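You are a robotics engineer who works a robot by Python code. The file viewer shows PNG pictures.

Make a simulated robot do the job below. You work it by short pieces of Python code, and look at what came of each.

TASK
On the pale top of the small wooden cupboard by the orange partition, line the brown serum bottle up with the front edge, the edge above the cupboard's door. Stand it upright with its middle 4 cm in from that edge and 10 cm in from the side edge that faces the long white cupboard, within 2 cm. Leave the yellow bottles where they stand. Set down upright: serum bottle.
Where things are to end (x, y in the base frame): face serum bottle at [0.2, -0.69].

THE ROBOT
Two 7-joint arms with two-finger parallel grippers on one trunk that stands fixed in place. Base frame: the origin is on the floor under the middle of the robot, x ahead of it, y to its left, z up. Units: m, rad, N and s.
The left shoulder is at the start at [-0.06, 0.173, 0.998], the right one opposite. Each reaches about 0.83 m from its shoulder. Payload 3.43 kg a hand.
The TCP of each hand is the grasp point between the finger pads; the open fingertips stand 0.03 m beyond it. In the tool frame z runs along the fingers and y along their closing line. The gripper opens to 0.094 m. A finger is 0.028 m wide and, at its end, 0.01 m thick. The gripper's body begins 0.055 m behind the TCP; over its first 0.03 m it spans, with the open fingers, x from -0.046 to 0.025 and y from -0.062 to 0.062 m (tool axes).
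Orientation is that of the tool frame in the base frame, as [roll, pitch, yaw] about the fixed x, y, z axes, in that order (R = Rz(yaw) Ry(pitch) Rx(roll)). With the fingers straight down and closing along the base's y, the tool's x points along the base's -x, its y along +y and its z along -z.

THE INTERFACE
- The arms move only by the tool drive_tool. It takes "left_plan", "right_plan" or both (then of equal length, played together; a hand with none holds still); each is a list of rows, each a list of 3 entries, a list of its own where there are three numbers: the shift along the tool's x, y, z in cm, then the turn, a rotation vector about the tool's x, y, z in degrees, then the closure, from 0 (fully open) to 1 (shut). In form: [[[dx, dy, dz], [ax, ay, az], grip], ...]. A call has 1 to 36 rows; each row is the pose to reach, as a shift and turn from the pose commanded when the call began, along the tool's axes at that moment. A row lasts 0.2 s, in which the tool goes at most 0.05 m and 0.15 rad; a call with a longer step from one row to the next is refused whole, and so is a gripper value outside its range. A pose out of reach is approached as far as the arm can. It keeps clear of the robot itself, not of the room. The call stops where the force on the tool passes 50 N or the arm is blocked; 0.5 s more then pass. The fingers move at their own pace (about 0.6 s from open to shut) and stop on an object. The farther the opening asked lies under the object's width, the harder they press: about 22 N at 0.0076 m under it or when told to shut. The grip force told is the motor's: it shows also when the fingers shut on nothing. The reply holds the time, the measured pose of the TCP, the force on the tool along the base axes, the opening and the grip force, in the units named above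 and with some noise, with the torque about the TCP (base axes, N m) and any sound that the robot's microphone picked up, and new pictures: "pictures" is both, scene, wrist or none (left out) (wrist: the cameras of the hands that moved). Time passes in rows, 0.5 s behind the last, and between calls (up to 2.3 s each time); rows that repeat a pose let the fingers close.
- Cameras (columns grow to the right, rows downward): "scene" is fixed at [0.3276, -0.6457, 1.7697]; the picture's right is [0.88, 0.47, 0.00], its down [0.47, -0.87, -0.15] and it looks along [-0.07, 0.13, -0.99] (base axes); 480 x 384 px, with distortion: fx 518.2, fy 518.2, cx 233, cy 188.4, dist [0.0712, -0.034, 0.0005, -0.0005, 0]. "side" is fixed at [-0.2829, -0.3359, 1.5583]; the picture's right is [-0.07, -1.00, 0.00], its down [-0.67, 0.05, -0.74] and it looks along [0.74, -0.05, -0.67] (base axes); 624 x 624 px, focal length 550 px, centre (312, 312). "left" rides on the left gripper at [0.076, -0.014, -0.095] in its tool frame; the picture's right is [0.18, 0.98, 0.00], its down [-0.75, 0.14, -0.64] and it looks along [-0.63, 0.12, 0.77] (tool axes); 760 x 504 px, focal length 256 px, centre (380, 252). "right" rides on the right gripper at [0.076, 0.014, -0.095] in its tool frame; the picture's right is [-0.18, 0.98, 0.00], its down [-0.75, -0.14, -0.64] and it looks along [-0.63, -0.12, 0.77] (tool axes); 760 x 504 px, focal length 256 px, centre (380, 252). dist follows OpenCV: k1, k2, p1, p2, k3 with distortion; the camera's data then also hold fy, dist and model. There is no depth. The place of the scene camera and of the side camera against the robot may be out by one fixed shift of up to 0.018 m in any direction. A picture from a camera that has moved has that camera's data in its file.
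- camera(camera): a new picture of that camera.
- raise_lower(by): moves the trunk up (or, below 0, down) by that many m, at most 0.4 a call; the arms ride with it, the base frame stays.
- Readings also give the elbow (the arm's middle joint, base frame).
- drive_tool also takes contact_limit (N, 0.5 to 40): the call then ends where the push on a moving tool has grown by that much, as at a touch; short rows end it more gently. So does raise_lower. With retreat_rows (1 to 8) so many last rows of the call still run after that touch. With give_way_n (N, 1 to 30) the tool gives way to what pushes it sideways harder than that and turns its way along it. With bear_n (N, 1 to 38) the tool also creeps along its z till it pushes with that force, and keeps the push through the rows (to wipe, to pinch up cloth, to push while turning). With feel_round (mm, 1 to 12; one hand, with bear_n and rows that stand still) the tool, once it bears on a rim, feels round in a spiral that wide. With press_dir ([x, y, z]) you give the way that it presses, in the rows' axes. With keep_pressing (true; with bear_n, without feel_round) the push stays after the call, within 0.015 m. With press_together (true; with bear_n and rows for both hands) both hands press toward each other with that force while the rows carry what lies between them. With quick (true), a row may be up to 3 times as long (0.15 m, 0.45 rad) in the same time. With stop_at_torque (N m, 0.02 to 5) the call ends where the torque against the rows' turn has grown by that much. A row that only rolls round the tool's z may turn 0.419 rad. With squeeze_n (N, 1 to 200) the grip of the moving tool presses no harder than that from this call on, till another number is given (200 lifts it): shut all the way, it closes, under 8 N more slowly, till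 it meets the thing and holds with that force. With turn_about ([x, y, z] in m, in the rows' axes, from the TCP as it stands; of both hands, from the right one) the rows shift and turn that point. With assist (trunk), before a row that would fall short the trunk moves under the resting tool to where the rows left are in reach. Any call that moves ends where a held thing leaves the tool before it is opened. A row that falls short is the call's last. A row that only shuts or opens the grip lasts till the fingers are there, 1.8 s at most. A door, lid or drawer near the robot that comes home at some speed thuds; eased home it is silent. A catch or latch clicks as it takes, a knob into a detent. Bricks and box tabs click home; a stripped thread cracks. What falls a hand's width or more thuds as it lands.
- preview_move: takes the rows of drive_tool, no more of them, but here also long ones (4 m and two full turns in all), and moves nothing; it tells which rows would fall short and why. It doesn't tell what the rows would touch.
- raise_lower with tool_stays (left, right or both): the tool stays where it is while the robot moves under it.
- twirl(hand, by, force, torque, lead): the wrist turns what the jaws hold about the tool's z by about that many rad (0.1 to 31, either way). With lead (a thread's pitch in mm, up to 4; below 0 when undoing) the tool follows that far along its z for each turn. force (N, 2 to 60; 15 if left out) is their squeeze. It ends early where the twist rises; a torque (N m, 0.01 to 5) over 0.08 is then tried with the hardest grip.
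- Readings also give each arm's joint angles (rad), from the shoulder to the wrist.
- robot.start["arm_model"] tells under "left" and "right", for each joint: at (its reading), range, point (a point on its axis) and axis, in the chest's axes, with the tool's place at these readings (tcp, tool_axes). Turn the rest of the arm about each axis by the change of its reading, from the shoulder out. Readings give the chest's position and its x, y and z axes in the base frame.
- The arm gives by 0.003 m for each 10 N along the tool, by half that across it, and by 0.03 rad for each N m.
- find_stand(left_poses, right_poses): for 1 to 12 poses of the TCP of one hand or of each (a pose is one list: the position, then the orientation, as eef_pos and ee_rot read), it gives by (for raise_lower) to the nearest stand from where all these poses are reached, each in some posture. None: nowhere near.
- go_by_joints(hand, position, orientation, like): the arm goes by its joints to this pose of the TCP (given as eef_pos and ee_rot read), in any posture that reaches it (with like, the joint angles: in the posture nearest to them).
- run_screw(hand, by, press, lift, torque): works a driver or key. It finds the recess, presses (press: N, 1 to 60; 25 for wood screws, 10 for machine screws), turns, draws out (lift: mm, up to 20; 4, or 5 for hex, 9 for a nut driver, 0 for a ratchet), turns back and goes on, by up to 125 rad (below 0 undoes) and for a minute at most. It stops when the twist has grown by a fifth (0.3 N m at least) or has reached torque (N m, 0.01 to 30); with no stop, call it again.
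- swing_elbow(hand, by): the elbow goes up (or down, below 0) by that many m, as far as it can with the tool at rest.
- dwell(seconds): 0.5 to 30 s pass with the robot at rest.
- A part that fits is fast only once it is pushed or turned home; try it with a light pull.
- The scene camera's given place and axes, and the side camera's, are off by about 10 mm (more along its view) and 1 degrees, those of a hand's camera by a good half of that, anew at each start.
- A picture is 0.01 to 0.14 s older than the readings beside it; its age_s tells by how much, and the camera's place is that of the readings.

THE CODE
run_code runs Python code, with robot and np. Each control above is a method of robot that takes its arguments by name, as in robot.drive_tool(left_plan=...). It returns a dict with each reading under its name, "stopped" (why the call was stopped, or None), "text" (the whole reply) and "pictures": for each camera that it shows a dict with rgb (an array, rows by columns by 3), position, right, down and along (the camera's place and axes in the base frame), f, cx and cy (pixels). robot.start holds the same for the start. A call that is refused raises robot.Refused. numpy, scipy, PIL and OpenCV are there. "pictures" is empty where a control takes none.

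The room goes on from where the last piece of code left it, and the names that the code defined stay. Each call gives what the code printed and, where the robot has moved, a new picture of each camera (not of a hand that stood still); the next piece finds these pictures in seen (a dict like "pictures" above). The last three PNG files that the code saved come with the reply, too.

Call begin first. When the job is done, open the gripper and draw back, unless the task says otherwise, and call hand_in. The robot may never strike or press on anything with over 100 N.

Request:
begin()

```text
The code runs in /workdir/runs/start0.
time: 0.0
left_eef_pos: [0.2941, -0.0438, 1.1241]
left_ee_rot: [3.141, 0.001, -3.141]
left_force: [0.5, -0.5, -0.5]
left_moment: [0.03, -0.04, -0.03]
left_width: 0.0941
left_grip_force: 0.1
left_joint angles: [-0.855, 0.372, -0.026, 1.333, -0.335, 1.595, 0.824]
left_elbow: [0.0859, 0.1647, 1.2869]
right_eef_pos: [0.3241, -0.3533, 1.1105]
right_ee_rot: [-3.141, 0.002, -3.141]
right_force: [0.1, 0.0, 0.8]
right_moment: [0.02, -0.05, -0.01]
right_width: 0.0939
right_grip_force: 0.1
right_joint angles: [0.061, 0.042, -0.066, 1.344, -0.321, 1.555, -0.182]
right_elbow: [0.0318, -0.2868, 1.2879]
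trunk travel left (down, up): [-0.275, 0.06]
chest position: [-0.0898, 0.001, 1.0022]
chest axes: [[0.9891, 0.0002, -0.1472], [-0.0002, 1.0, 0.0], [0.1472, 0.0, 0.9891]]
at 0 s; pictures: scene, right, left, side
```

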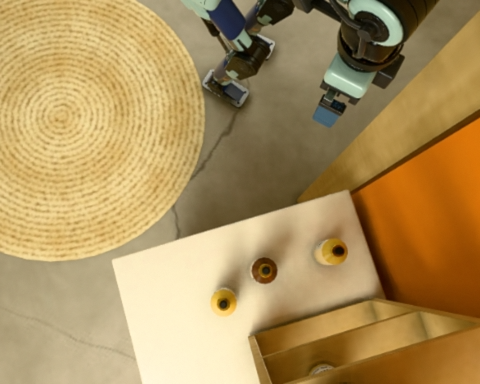

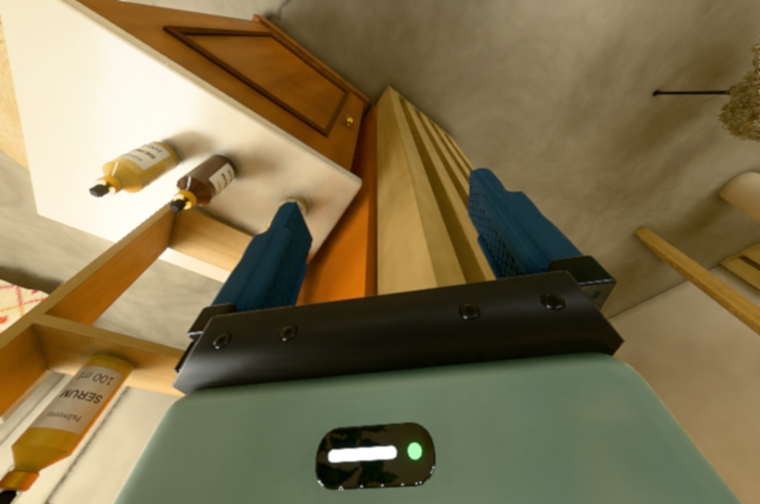

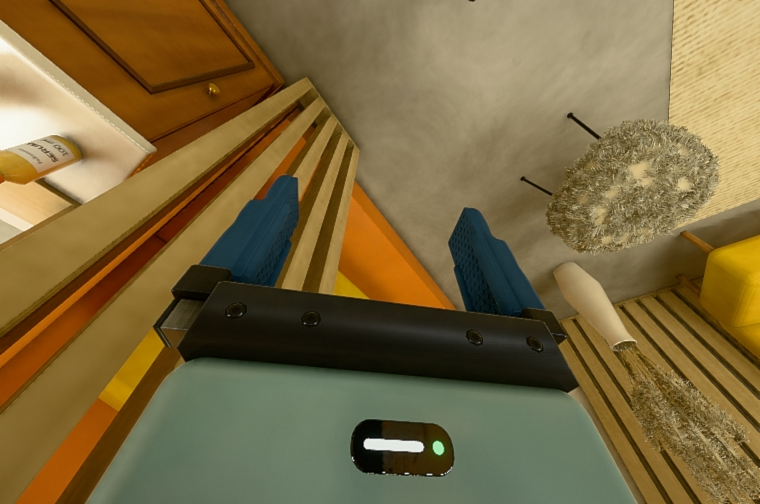

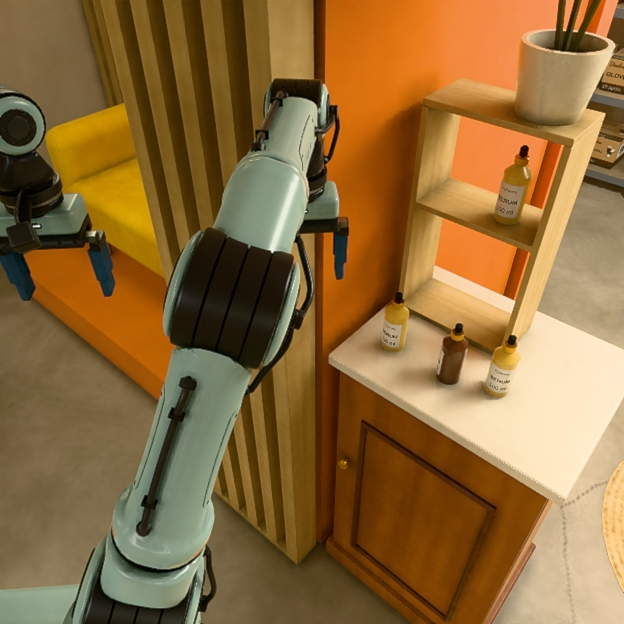

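```python
import numpy as np, cv2, os
from PIL import Image
from scipy.spatial.transform import Rotation as Rot
st=robot.start
print(st.keys())
for k,p in st['pictures'].items():
    print(k,{a:b for a,b in p.items() if a!='rgb'})
print(st['arm_model'])
def up(p,name,box=None,s=3):
    im=Image.fromarray(p['rgb'])
    if box: im=im.crop(box)
    im=im.resize((int(im.width*s),int(im.height*s)),Image.LANCZOS)
    im.save(name)
P0=st['pictures']
up(P0['scene'],'a.png',(90,150,420,384),4)
up(P0['side'],'b.png',(310,230,624,540),4)
up(P0['right'],'c.png',(0,0,400,320),3)
print(os.getcwd())
```

```text
dict_keys(['stopped', 'text', 'time', 'left_eef_pos', 'left_ee_rot', 'left_force', 'left_moment', 'left_width', 'left_grip_force', 'left_joint angles', 'left_elbow', 'right_eef_pos', 'right_ee_rot', 'right_force', 'right_moment', 'right_width', 'right_grip_force', 'right_joint angles', 'right_elbow', 'trunk travel left (down, up)', 'chest position', 'chest axes', 'pictures', 'arm_model'])
scene {'position': array([ 0.3276, -0.6457,  1.7697]), 'right': array([0.8823, 0.4707, 0.    ]), 'down': array([ 0.4655, -0.8726, -0.1479]), 'along': array([-0.0696,  0.1305, -0.989 ]), 'f': 518.2, 'cx': 233.0, 'cy': 188.4, 'fy': 518.2, 'dist': array([ 0.0712, -0.034 ,  0.0005, -0.0005,  0.    ]), 'model': 'radial', 'age_s': 0.125}
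right {'position': array([ 0.2471, -0.3389,  1.2086]), 'right': array([0.1838, 0.983 , 0.001 ]), 'down': array([ 0.7539, -0.1416,  0.6415]), 'along': array([ 0.6307, -0.1172, -0.7671]), 'f': 255.7, 'cx': 380.0, 'cy': 252.0, 'age_s': 0.119}
left {'position': array([ 0.2165, -0.0586,  1.2182]), 'right': array([-0.1839,  0.9829, -0.0019]), 'down': array([0.754 , 0.1423, 0.6413]), 'along': array([ 0.6306,  0.1164, -0.7674]), 'f': 255.7, 'cx': 380.0, 'cy': 252.0, 'age_s': 0.12}
side {'position': array([-0.2829, -0.3359,  1.5583]), 'right': array([-0.0718, -0.9974,  0.    ]), 'down': array([-0.6675,  0.048 , -0.7431]), 'along': array([ 0.7412, -0.0533, -0.6692]), 'f': 549.6, 'cx': 312.0, 'cy': 312.0, 'age_s': 0.132}
{'left': {'at': [-0.85608, 0.3721, -0.02653, 1.33413, -0.33458, 1.59488, 0.82362], 'range': [[-2.25147, 2.25147], [-1.46608, 2.05949], [-2.56563, 2.56563], [0.03491, 2.56563], [-2.86234, 2.86234], [-2.00713, 2.00713], [-3.00197, 3.00197]], 'point': [[0.03, 0.1192, -0.1485], [0.03, 0.1734, 0.0], [0.053, 0.1794, 0.0938], [0.1292, 0.166, 0.3087], [0.1958, 0.1047, 0.3549], [0.3311, -0.0437, 0.38], [0.3415, -0.0437, 0.3108]], 'axis': [[0.0, 0.3429, 0.9394], [0.7553, 0.6157, -0.2247], [-0.2383, -0.0615, -0.9693], [0.7389, 0.6362, -0.222], [-0.6686, 0.7332, -0.1242], [0.7254, 0.6798, 0.1079], [-0.1475, 0.0003, 0.9891]], 'slides': [False, False, False, False, False, False, False], 'tcp': [0.3614, -0.0437, 0.1772], 'tool_axes': [[-0.9891, -0.0003, -0.1475], [-0.0003, 1.0, -0.0003], [0.1475, -0.0003, -0.9891]]}, 'right': {'at': [0.06109, 0.04154, -0.0672, 1.3446, -0.32027, 1.55526, -0.18169], 'range': [[-2.25147, 2.25147], [-1.46608, 2.05949], [-2.56563, 2.56563], [0.03491, 2.56563], [-2.86234, 2.86234], [-2.00713, 2.00713], [-3.00197, 3.00197]], 'point': [[0.03, -0.1192, -0.1485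], [0.03, -0.1734, 0.0], [0.034, -0.2068, 0.0907], [0.0785, -0.2884, 0.2994], [0.1649, -0.3167, 0.3448], [0.3622, -0.3533, 0.371], [0.3726, -0.3533, 0.3018]], 'axis': [[0.0, 0.3429, -0.9394], [0.0611, 0.9376, 0.3423], [0.0415, -0.345, 0.9377], [0.1279, 0.9326, 0.3375], [0.975, -0.1806, 0.1295], [0.1786, 0.9836, 0.0267], [0.1474, 0.0001, -0.9891]], 'slides': [False, False, False, False, False, False, False], 'tcp': [0.3925, -0.3532, 0.1683], 'tool_axes': [[-0.9891, -0.0001, -0.1474], [-0.0001, 1.0, 0.0001], [0.1474, 0.0001, -0.9891]]}}
/workdir/runs/start0
at 0 s; pictures: a.png, b.png, c.png
```

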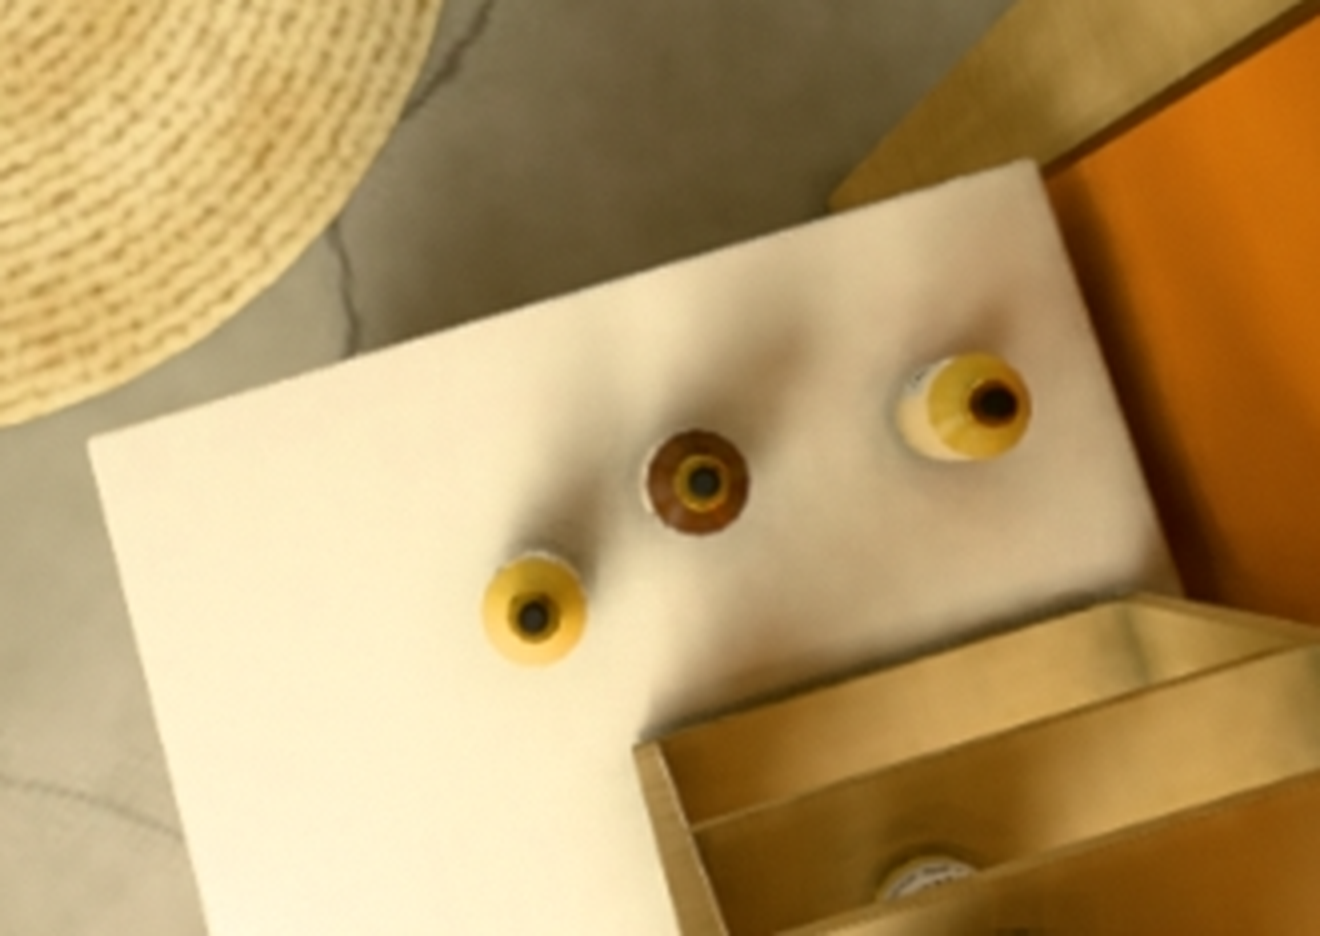

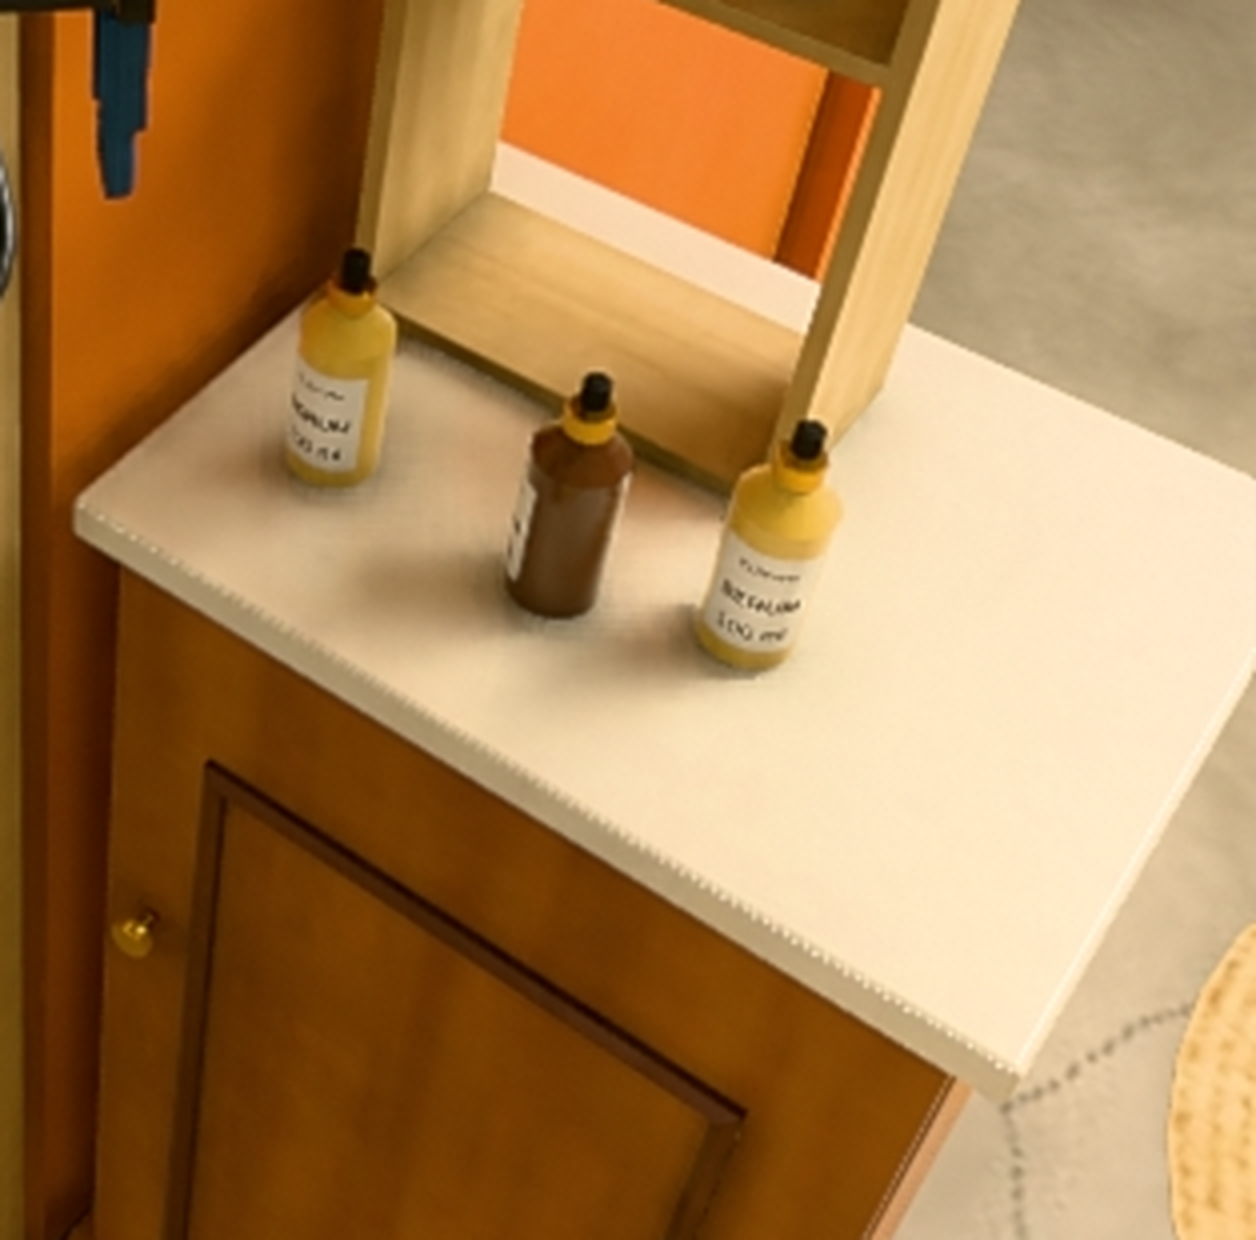

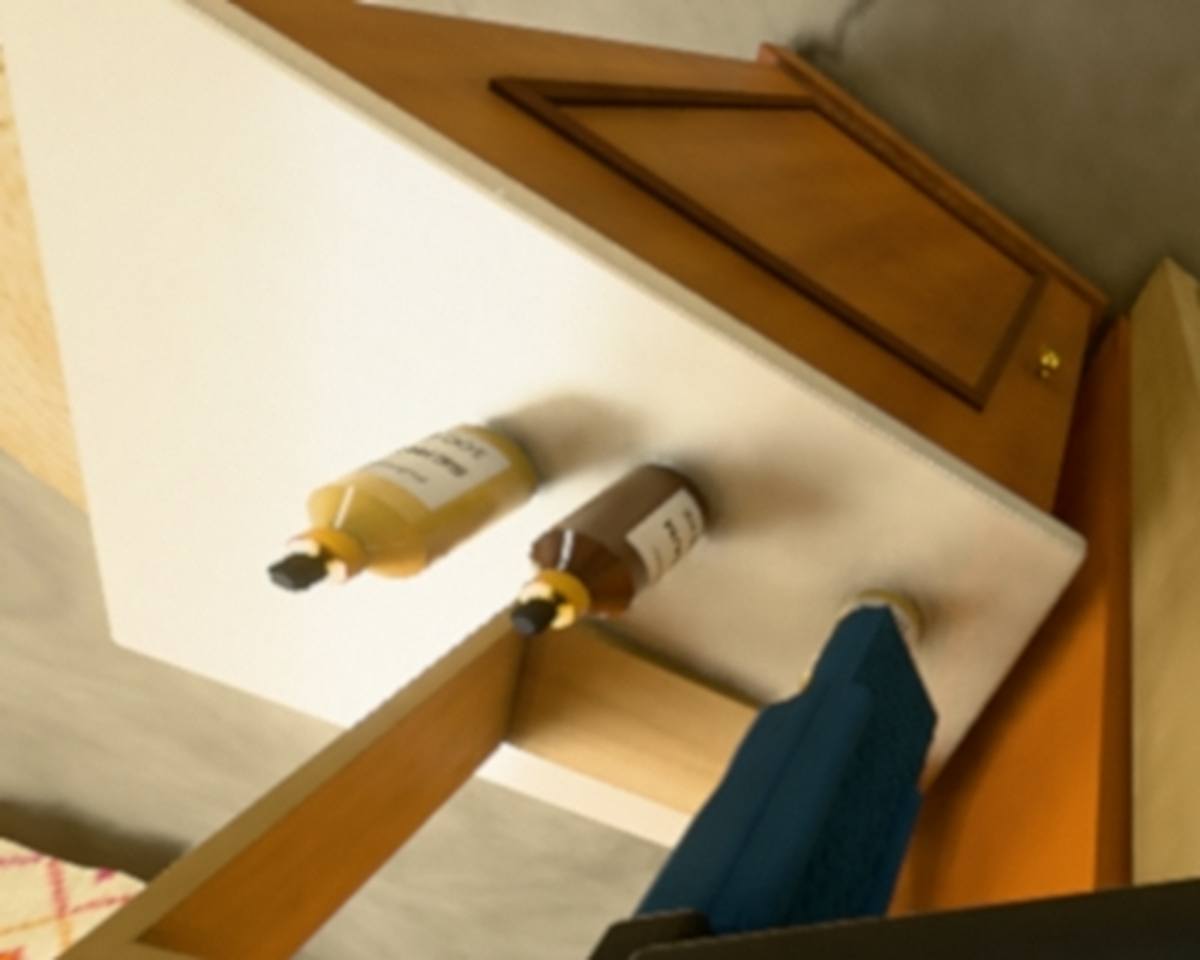

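```python
def ray(p,u,v):
    fy=p.get('fy',p['f'])
    if 'dist' in p:
        K=np.array([[p['f'],0,p['cx']],[0,fy,p['cy']],[0,0,1]])
        x,y=cv2.undistortPoints(np.array([[[u,v]]],float),K,np.array(p['dist'],float))[0,0]
    else:
        x,y=(u-p['cx'])/p['f'],(v-p['cy'])/fy
    d=x*np.array(p['right'])+y*np.array(p['down'])+np.array(p['along'])
    return np.array(p['position']),d/np.linalg.norm(d)
def tri(obs):
    A=np.zeros((3,3));b=np.zeros(3);rs=[]
    for p,u,v in obs:
        o,d=ray(p,u,v);M=np.eye(3)-np.outer(d,d);A+=M;b+=M@o;rs.append((o,M))
    X=np.linalg.solve(A,b)
    return X.round(4),[round(float(np.linalg.norm(M@(X-o))),4) for o,M in rs]
def onz(p,u,v,z):
    o,d=ray(p,u,v);return (o+d*(z-o[2])/d[2]).round(4)
def proj(p,X):
    X=np.array(X,float)-p['position'];c=np.array([X@p['right'],X@p['down'],X@p['along']])
    fy=p.get('fy',p['f'])
    if 'dist' in p:
        K=np.array([[p['f'],0,p['cx']],[0,fy,p['cy']],[0,0,1]])
        return cv2.projectPoints(c[None],np.zeros(3),np.zeros(3),K,np.array(p['dist'],float))[0][0,0]
    return np.array([p['cx']+p['f']*c[0]/c[2],p['cy']+fy*c[1]/c[2]])
sc,sd,rt,lf=P0['scene'],P0['side'],P0['right'],P0['left']
print('cornerL',tri([(sc,348.25,190),(sd,329,356.25)]),tri([(sc,348.25,190),(sd,329,356.25),(rt,361.7,181.7)]))
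print('cornerR',tri([(sc,112,260),(sd,565,498)]))
print('brown',tri([(sc,266,270.75),(sd,459.25,325)]),tri([(sc,266,270.75),(sd,459.25,325),(rt,176,206.7)]))
print('y1',tri([(sc,223.25,304.5),(sd,512.5,337)]),tri([(sc,223.25,304.5),(sd,512.5,337),(rt,94.3,191)]))
print('y2',tri([(sc,338.75,250.5),(sd,399,294.25)]))
```

```text
cornerL (array([ 0.4533, -0.4176,  0.7782]), [0.0048, 0.0048]) (array([ 0.4491, -0.4141,  0.7723]), [0.0073, 0.0093, 0.0126])
cornerR (array([ 0.121 , -0.7453,  0.7908]), [0.0045, 0.0045])
brown (array([ 0.3767, -0.6303,  0.9185]), [0.0035, 0.0035]) (array([ 0.3715, -0.63  ,  0.9183]), [0.0073, 0.0036, 0.0084])
y1 (array([ 0.3407, -0.7097,  0.9196]), [0.0036, 0.0036]) (array([ 0.3337, -0.7085,  0.9221]), [0.009, 0.0029, 0.0099])
y2 (array([ 0.4665, -0.545 ,  0.9164]), [0.003, 0.003])
at 0 s; pictures: none, as the robot has not moved
```

```python
print('slat floor',onz(sd,299,563,0),onz(rt,389,86,0),onz(sc,298,202,0),onz(lf,307,77,0))
print('slat other',onz(sd,318,541,0),onz(rt,377,103,0))
print('shelf',onz(sc,248.75,336.25,0.785),onz(sc,375,298,0.8),onz(sd,402,305,0.8))
last=st
def pose(h='right',r=None):
    r=r or last
    return np.array(r[h+'_eef_pos']),Rot.from_euler('xyz',r[h+'_ee_rot'])
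def rows_to(wps,grip,h='right',step=0.03,astep=0.1,hold=0):
    p0,R0=pose(h);rows=[];p,R=p0,R0
    for (p1,R1) in wps:
        p1=np.array(p1,float);rv=(R.inv()*R1).as_rotvec()
        n=max(1,int(np.ceil(max(np.linalg.norm(p1-p)/step,np.linalg.norm(rv)/astep))))
        for i in range(1,n+1):
            t=i/n;pi=p+(p1-p)*t;Ri=R*Rot.from_rotvec(rv*t)
            rows.append([list(map(float,R0.inv().apply(pi-p0)*100)),list(map(float,np.degrees((R0.inv()*Ri).as_rotvec()))),float(grip)])
        p,R=p1,R1
    rows+= [rows[-1]]*hold
    return rows
def show(r,h='right'):
    print('stopped',r['stopped'],'t',r['time'])
    for k in ['eef_pos','ee_rot','force','moment','width','grip_force','joint angles','elbow']:
        print(' ',k,r.get(h+'_'+k))
    for l in r['text'].split('\n'):
        if not l.startswith(('left_','right_','time','chest axes')): print(' |',l)
def go(wps,grip,h='right',step=0.03,astep=0.1,hold=0,**kw):
    global last
    r=robot.drive_tool(**{h+'_plan':rows_to(wps,grip,h,step,astep,hold)},**kw);last=r;show(r,h);return r
def prev(wps,grip=0,h='right'):
    r=robot.preview_move(**{h+'_plan':rows_to(wps,grip,h,0.045,0.14)});print(r['text'])
def ori(yaw,tilt):
    # fingers down, leaning forward (along heading yaw) by tilt; camera on the robot's side
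    return Rot.from_euler('z',yaw,degrees=True)*Rot.from_euler('y',-tilt,degrees=True)*Rot.from_matrix(np.diag([-1,1,-1.]))
print(ori(-45,0).as_matrix().round(2),ori(-45,45).as_matrix().round(2))
prev([([0.28,-0.55,1.06],ori(-45,0))])
```

```text
slat floor [ 0.3939 -0.3479  0.    ] [ 0.398  -0.3294  0.    ] [ 0.4224 -0.3487  0.    ] [ 0.3853 -0.3229  0.    ]
slat other [ 0.4531 -0.4062  0.    ] [ 0.4476 -0.3879  0.    ]
shelf [ 0.4127 -0.7438  0.785 ] [ 0.5824 -0.574   0.8   ] [ 0.5653 -0.5856  0.8   ]
[[-0.71  0.71  0.  ]
 [ 0.71  0.71  0.  ]
 [ 0.    0.   -1.  ]] [[-0.5   0.71  0.5 ]
 [ 0.5   0.71 -0.5 ]
 [-0.71  0.   -0.71]]
every row is in reach
at 0 s; pictures: scene, side
```

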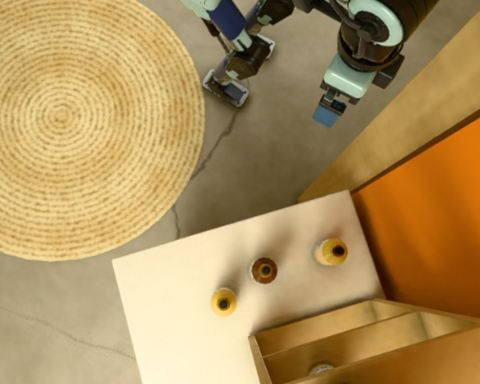

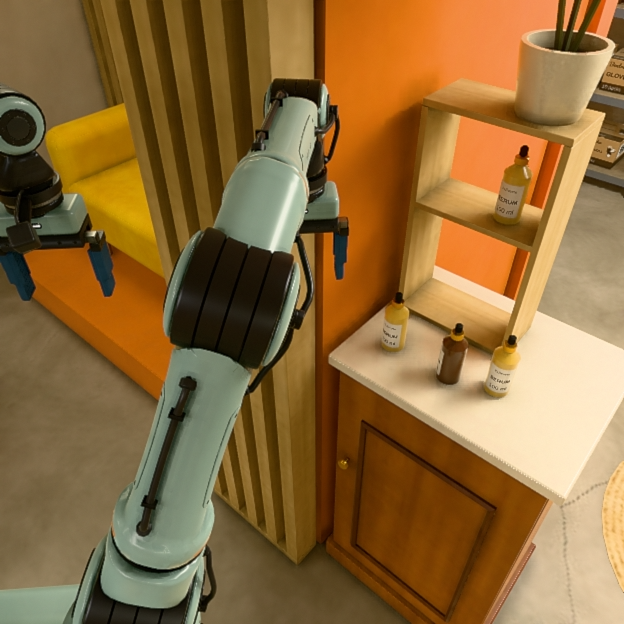

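```python
r=go([([0.28,-0.42,1.10],ori(0,0)),([0.27,-0.56,1.04],ori(-45,0))],0,hold=2)
```

```text
stopped None t 2.9
  eef_pos [0.2697, -0.5622, 1.0404]
  ee_rot [3.139, -0.006, 2.36]
  force [-0.4, -0.2, -0.2]
  moment [0.01, 0.01, 0.02]
  width 0.0939
  grip_force 0.1
  joint angles [0.454, 0.257, -0.405, 1.094, -0.019, 1.457, -0.073]
  elbow [0.0758, -0.338, 1.244]
 | right joints allow a turn about the tool's z of: [3.142, -2.967]
 | trunk travel left (down, up): [-0.275, 0.06]
 | chest position: [-0.0898, 0.0011, 1.0022]
at 3 s; pictures: scene, right, side
```

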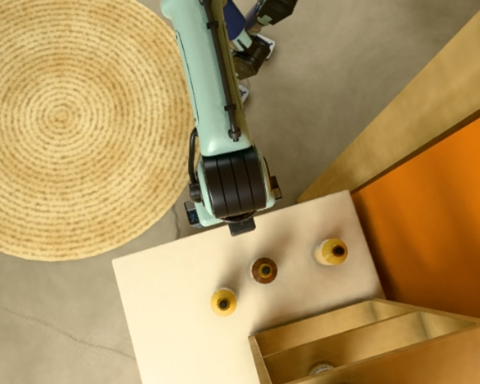

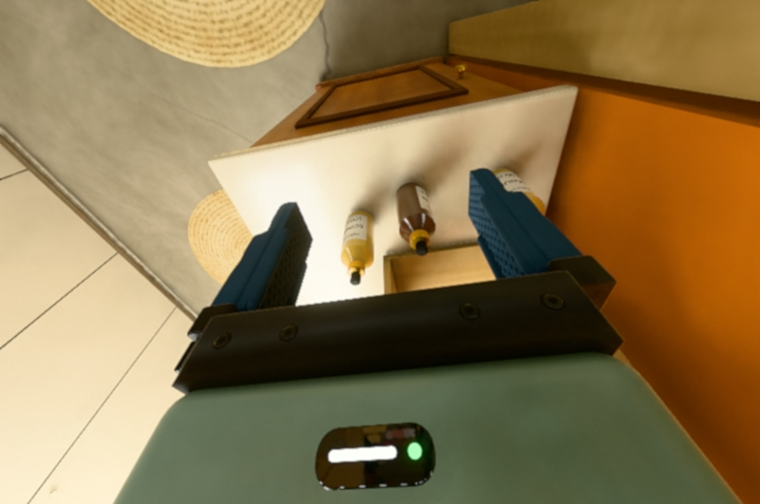

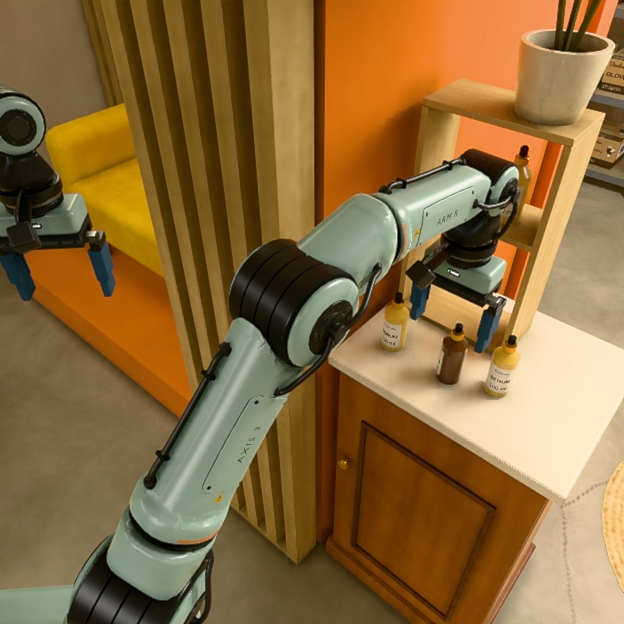

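```python
V=[(P0['right'],pose('right',st))]
V.append((seen['right'],pose()))
up(V[1][0],'a.png',(190,60,600,310),3.5)
r=go([([0.22,-0.70,0.99],ori(-45,0))],0,hold=3,pictures='wrist')
V.append((r['pictures']['right'],pose()))
up(V[2][0],'b.png',(190,0,760,330),2.5)
```

```text
stopped None t 5.2
  eef_pos [0.2185, -0.6976, 0.9889]
  ee_rot [-3.141, 0.004, 2.349]
  force [0.3, -0.7, 0.2]
  moment [0.0, -0.02, 0.0]
  width 0.0939
  grip_force 0.0
  joint angles [0.972, 0.756, -0.375, 0.267, 0.274, 1.752, -0.33]
  elbow [0.0859, -0.4423, 1.1041]
 | right joints allow a turn about the tool's z of: [0.175, 0.0]
 | trunk travel left (down, up): [-0.275, 0.06]
 | chest position: [-0.0898, 0.0011, 1.0022]
at 5 s; pictures: scene, right, side, a.png, b.png
```

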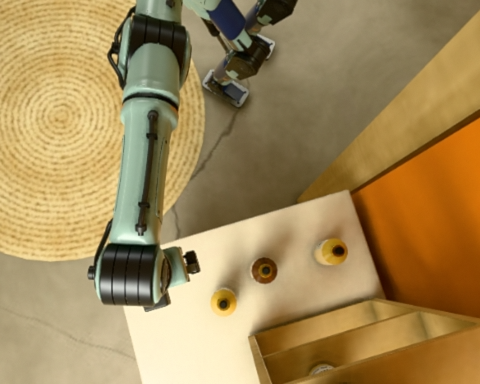

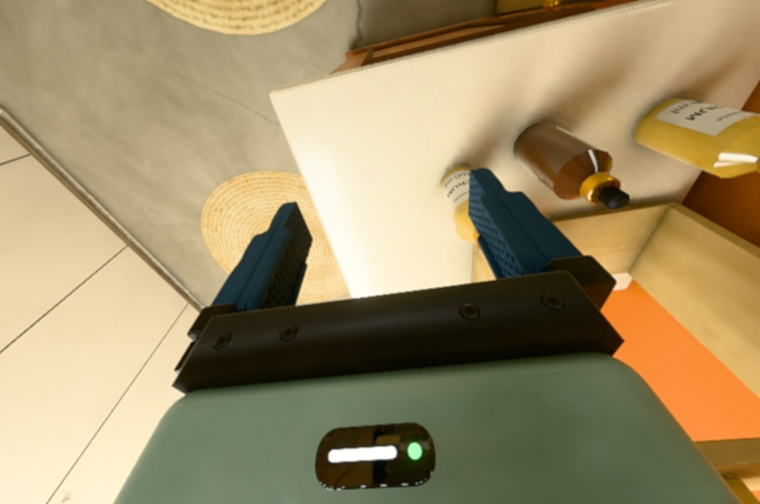

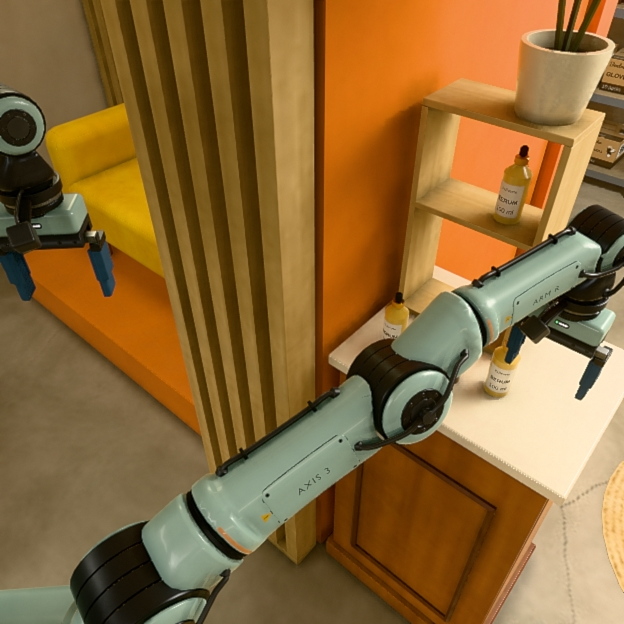

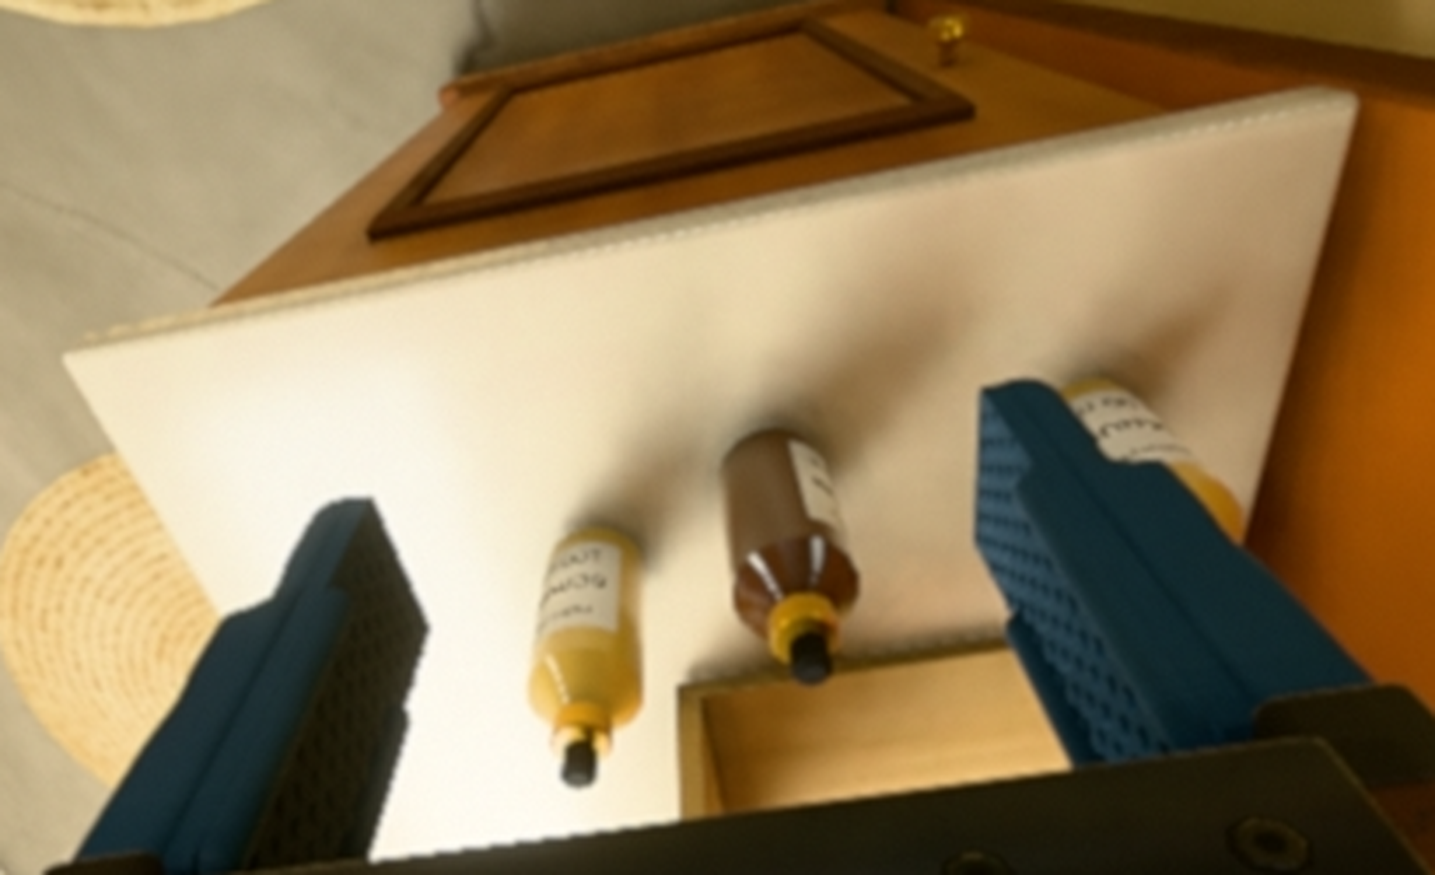

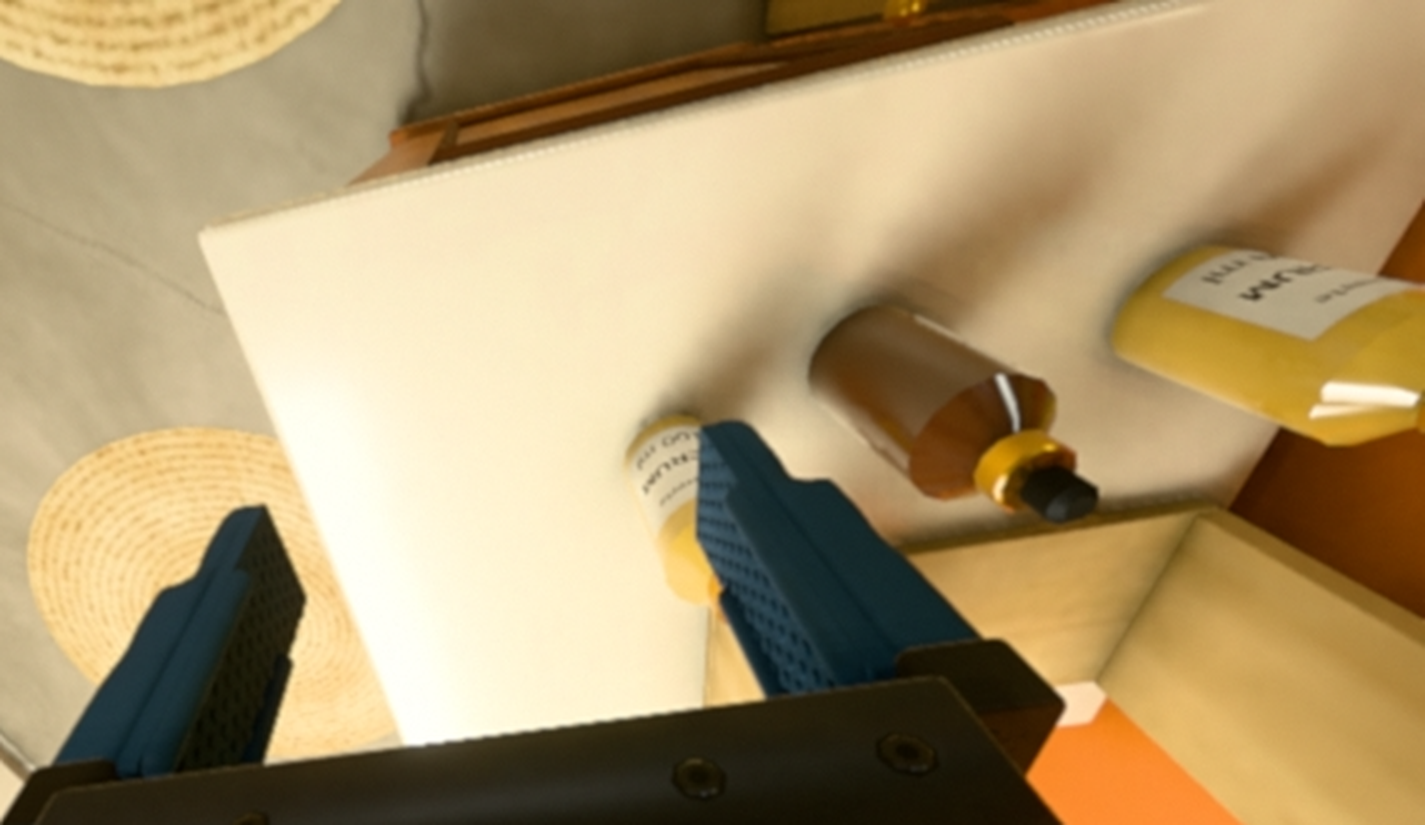

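```python
v0,v1,v2=[v[0] for v in V]
print('cR',tri([(v1,208,161.7),(v2,269.6,94.4)]))
print('cL',tri([(v1,577.7,88.9),(v0,361.7,182.5)]))
print('brown',tri([(v1,422,250),(v2,620,200.8),(v0,176,206.7)]))
print('y1',tri([(v1,355.1,280.6),(v0,94.3,191)]))
for t in (30,45,60):
    R=ori(-45,t)
    ps=[list(p)+list(R.as_euler('xyz')) for p in ([0.365,-0.625,0.85],[0.2,-0.69,0.85],[0.365,-0.625,0.92],[0.2,-0.69,0.92])]
    print(t,robot.find_stand(right_poses=ps))
```

```text
cR (array([ 0.1122, -0.7254,  0.8052]), [0.0014, 0.0014])
cL (array([ 0.4303, -0.4052,  0.7983]), [0.0033, 0.0033])
brown (array([ 0.3571, -0.6126,  0.9315]), [0.0015, 0.0006, 0.0012])
y1 (array([ 0.3173, -0.6771,  0.9449]), [0.0001, 0.0001])
30 {'stopped': None, 'text': 'by: 0.0', 'by': 0.0, 'pictures': {}}
45 {'stopped': None, 'text': 'by: 0.0', 'by': 0.0, 'pictures': {}}
60 {'stopped': None, 'text': 'by: 0.0', 'by': 0.0, 'pictures': {}}
at 5 s; pictures: scene, side
```

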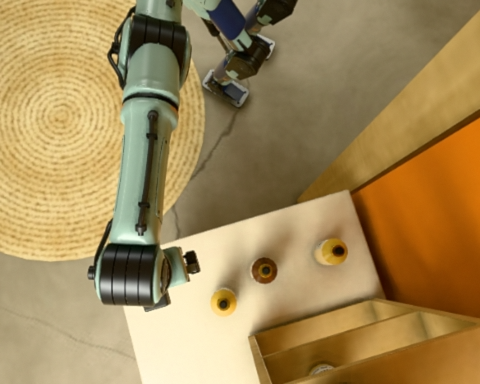

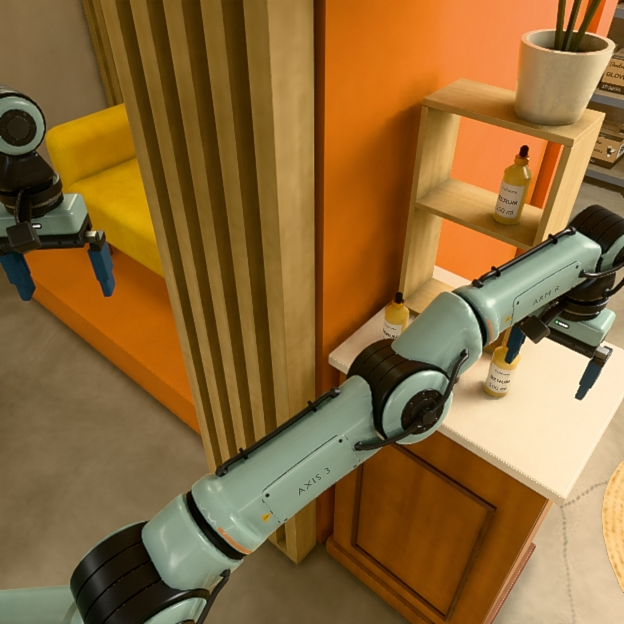

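```python
r=go([([0.17,-0.60,1.0],ori(-45,20))],0,hold=3,pictures='wrist')
V.append((r['pictures']['right'],pose()))
up(V[3][0],'a.png',(190,0,760,330),2.5)
r=go([([0.275,-0.53,0.96],ori(-45,45))],0,hold=3,pictures='wrist')
V.append((r['pictures']['right'],pose()))
up(V[4][0],'b.png',(190,0,760,330),2.5)
```

```text
stopped None t 7.9
  eef_pos [0.1702, -0.6013, 1.0008]
  ee_rot [3.142, 0.344, 2.364]
  force [0.5, -0.5, -0.5]
  moment [-0.04, -0.02, -0.04]
  width 0.0939
  grip_force 0.1
  joint angles [0.574, -0.059, -0.476, 1.698, 0.059, 0.789, -0.361]
  elbow [-0.0153, -0.3022, 1.2914]
 | right joints allow a turn about the tool's z of: [3.316, -2.618]
 | trunk travel left (down, up): [-0.275, 0.06]
 | chest position: [-0.0899, 0.001, 1.0019]
stopped None t 10.5
  eef_pos [0.276, -0.5291, 0.9612]
  ee_rot [-3.137, 0.79, 2.352]
  force [-0.1, -0.5, -0.8]
  moment [0.03, 0.02, -0.02]
  width 0.0939
  grip_force 0.0
  joint angles [1.958, -0.234, 1.093, 2.14, -1.121, -0.11, 1.14]
  elbow [0.0365, -0.2431, 1.2995]
 | right joints allow a turn about the tool's z of: [4.189, -4.538]
 | trunk travel left (down, up): [-0.275, 0.06]
 | chest position: [-0.0898, 0.0011, 1.0023]
at 11 s; pictures: scene, right, side, a.png, b.png
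```

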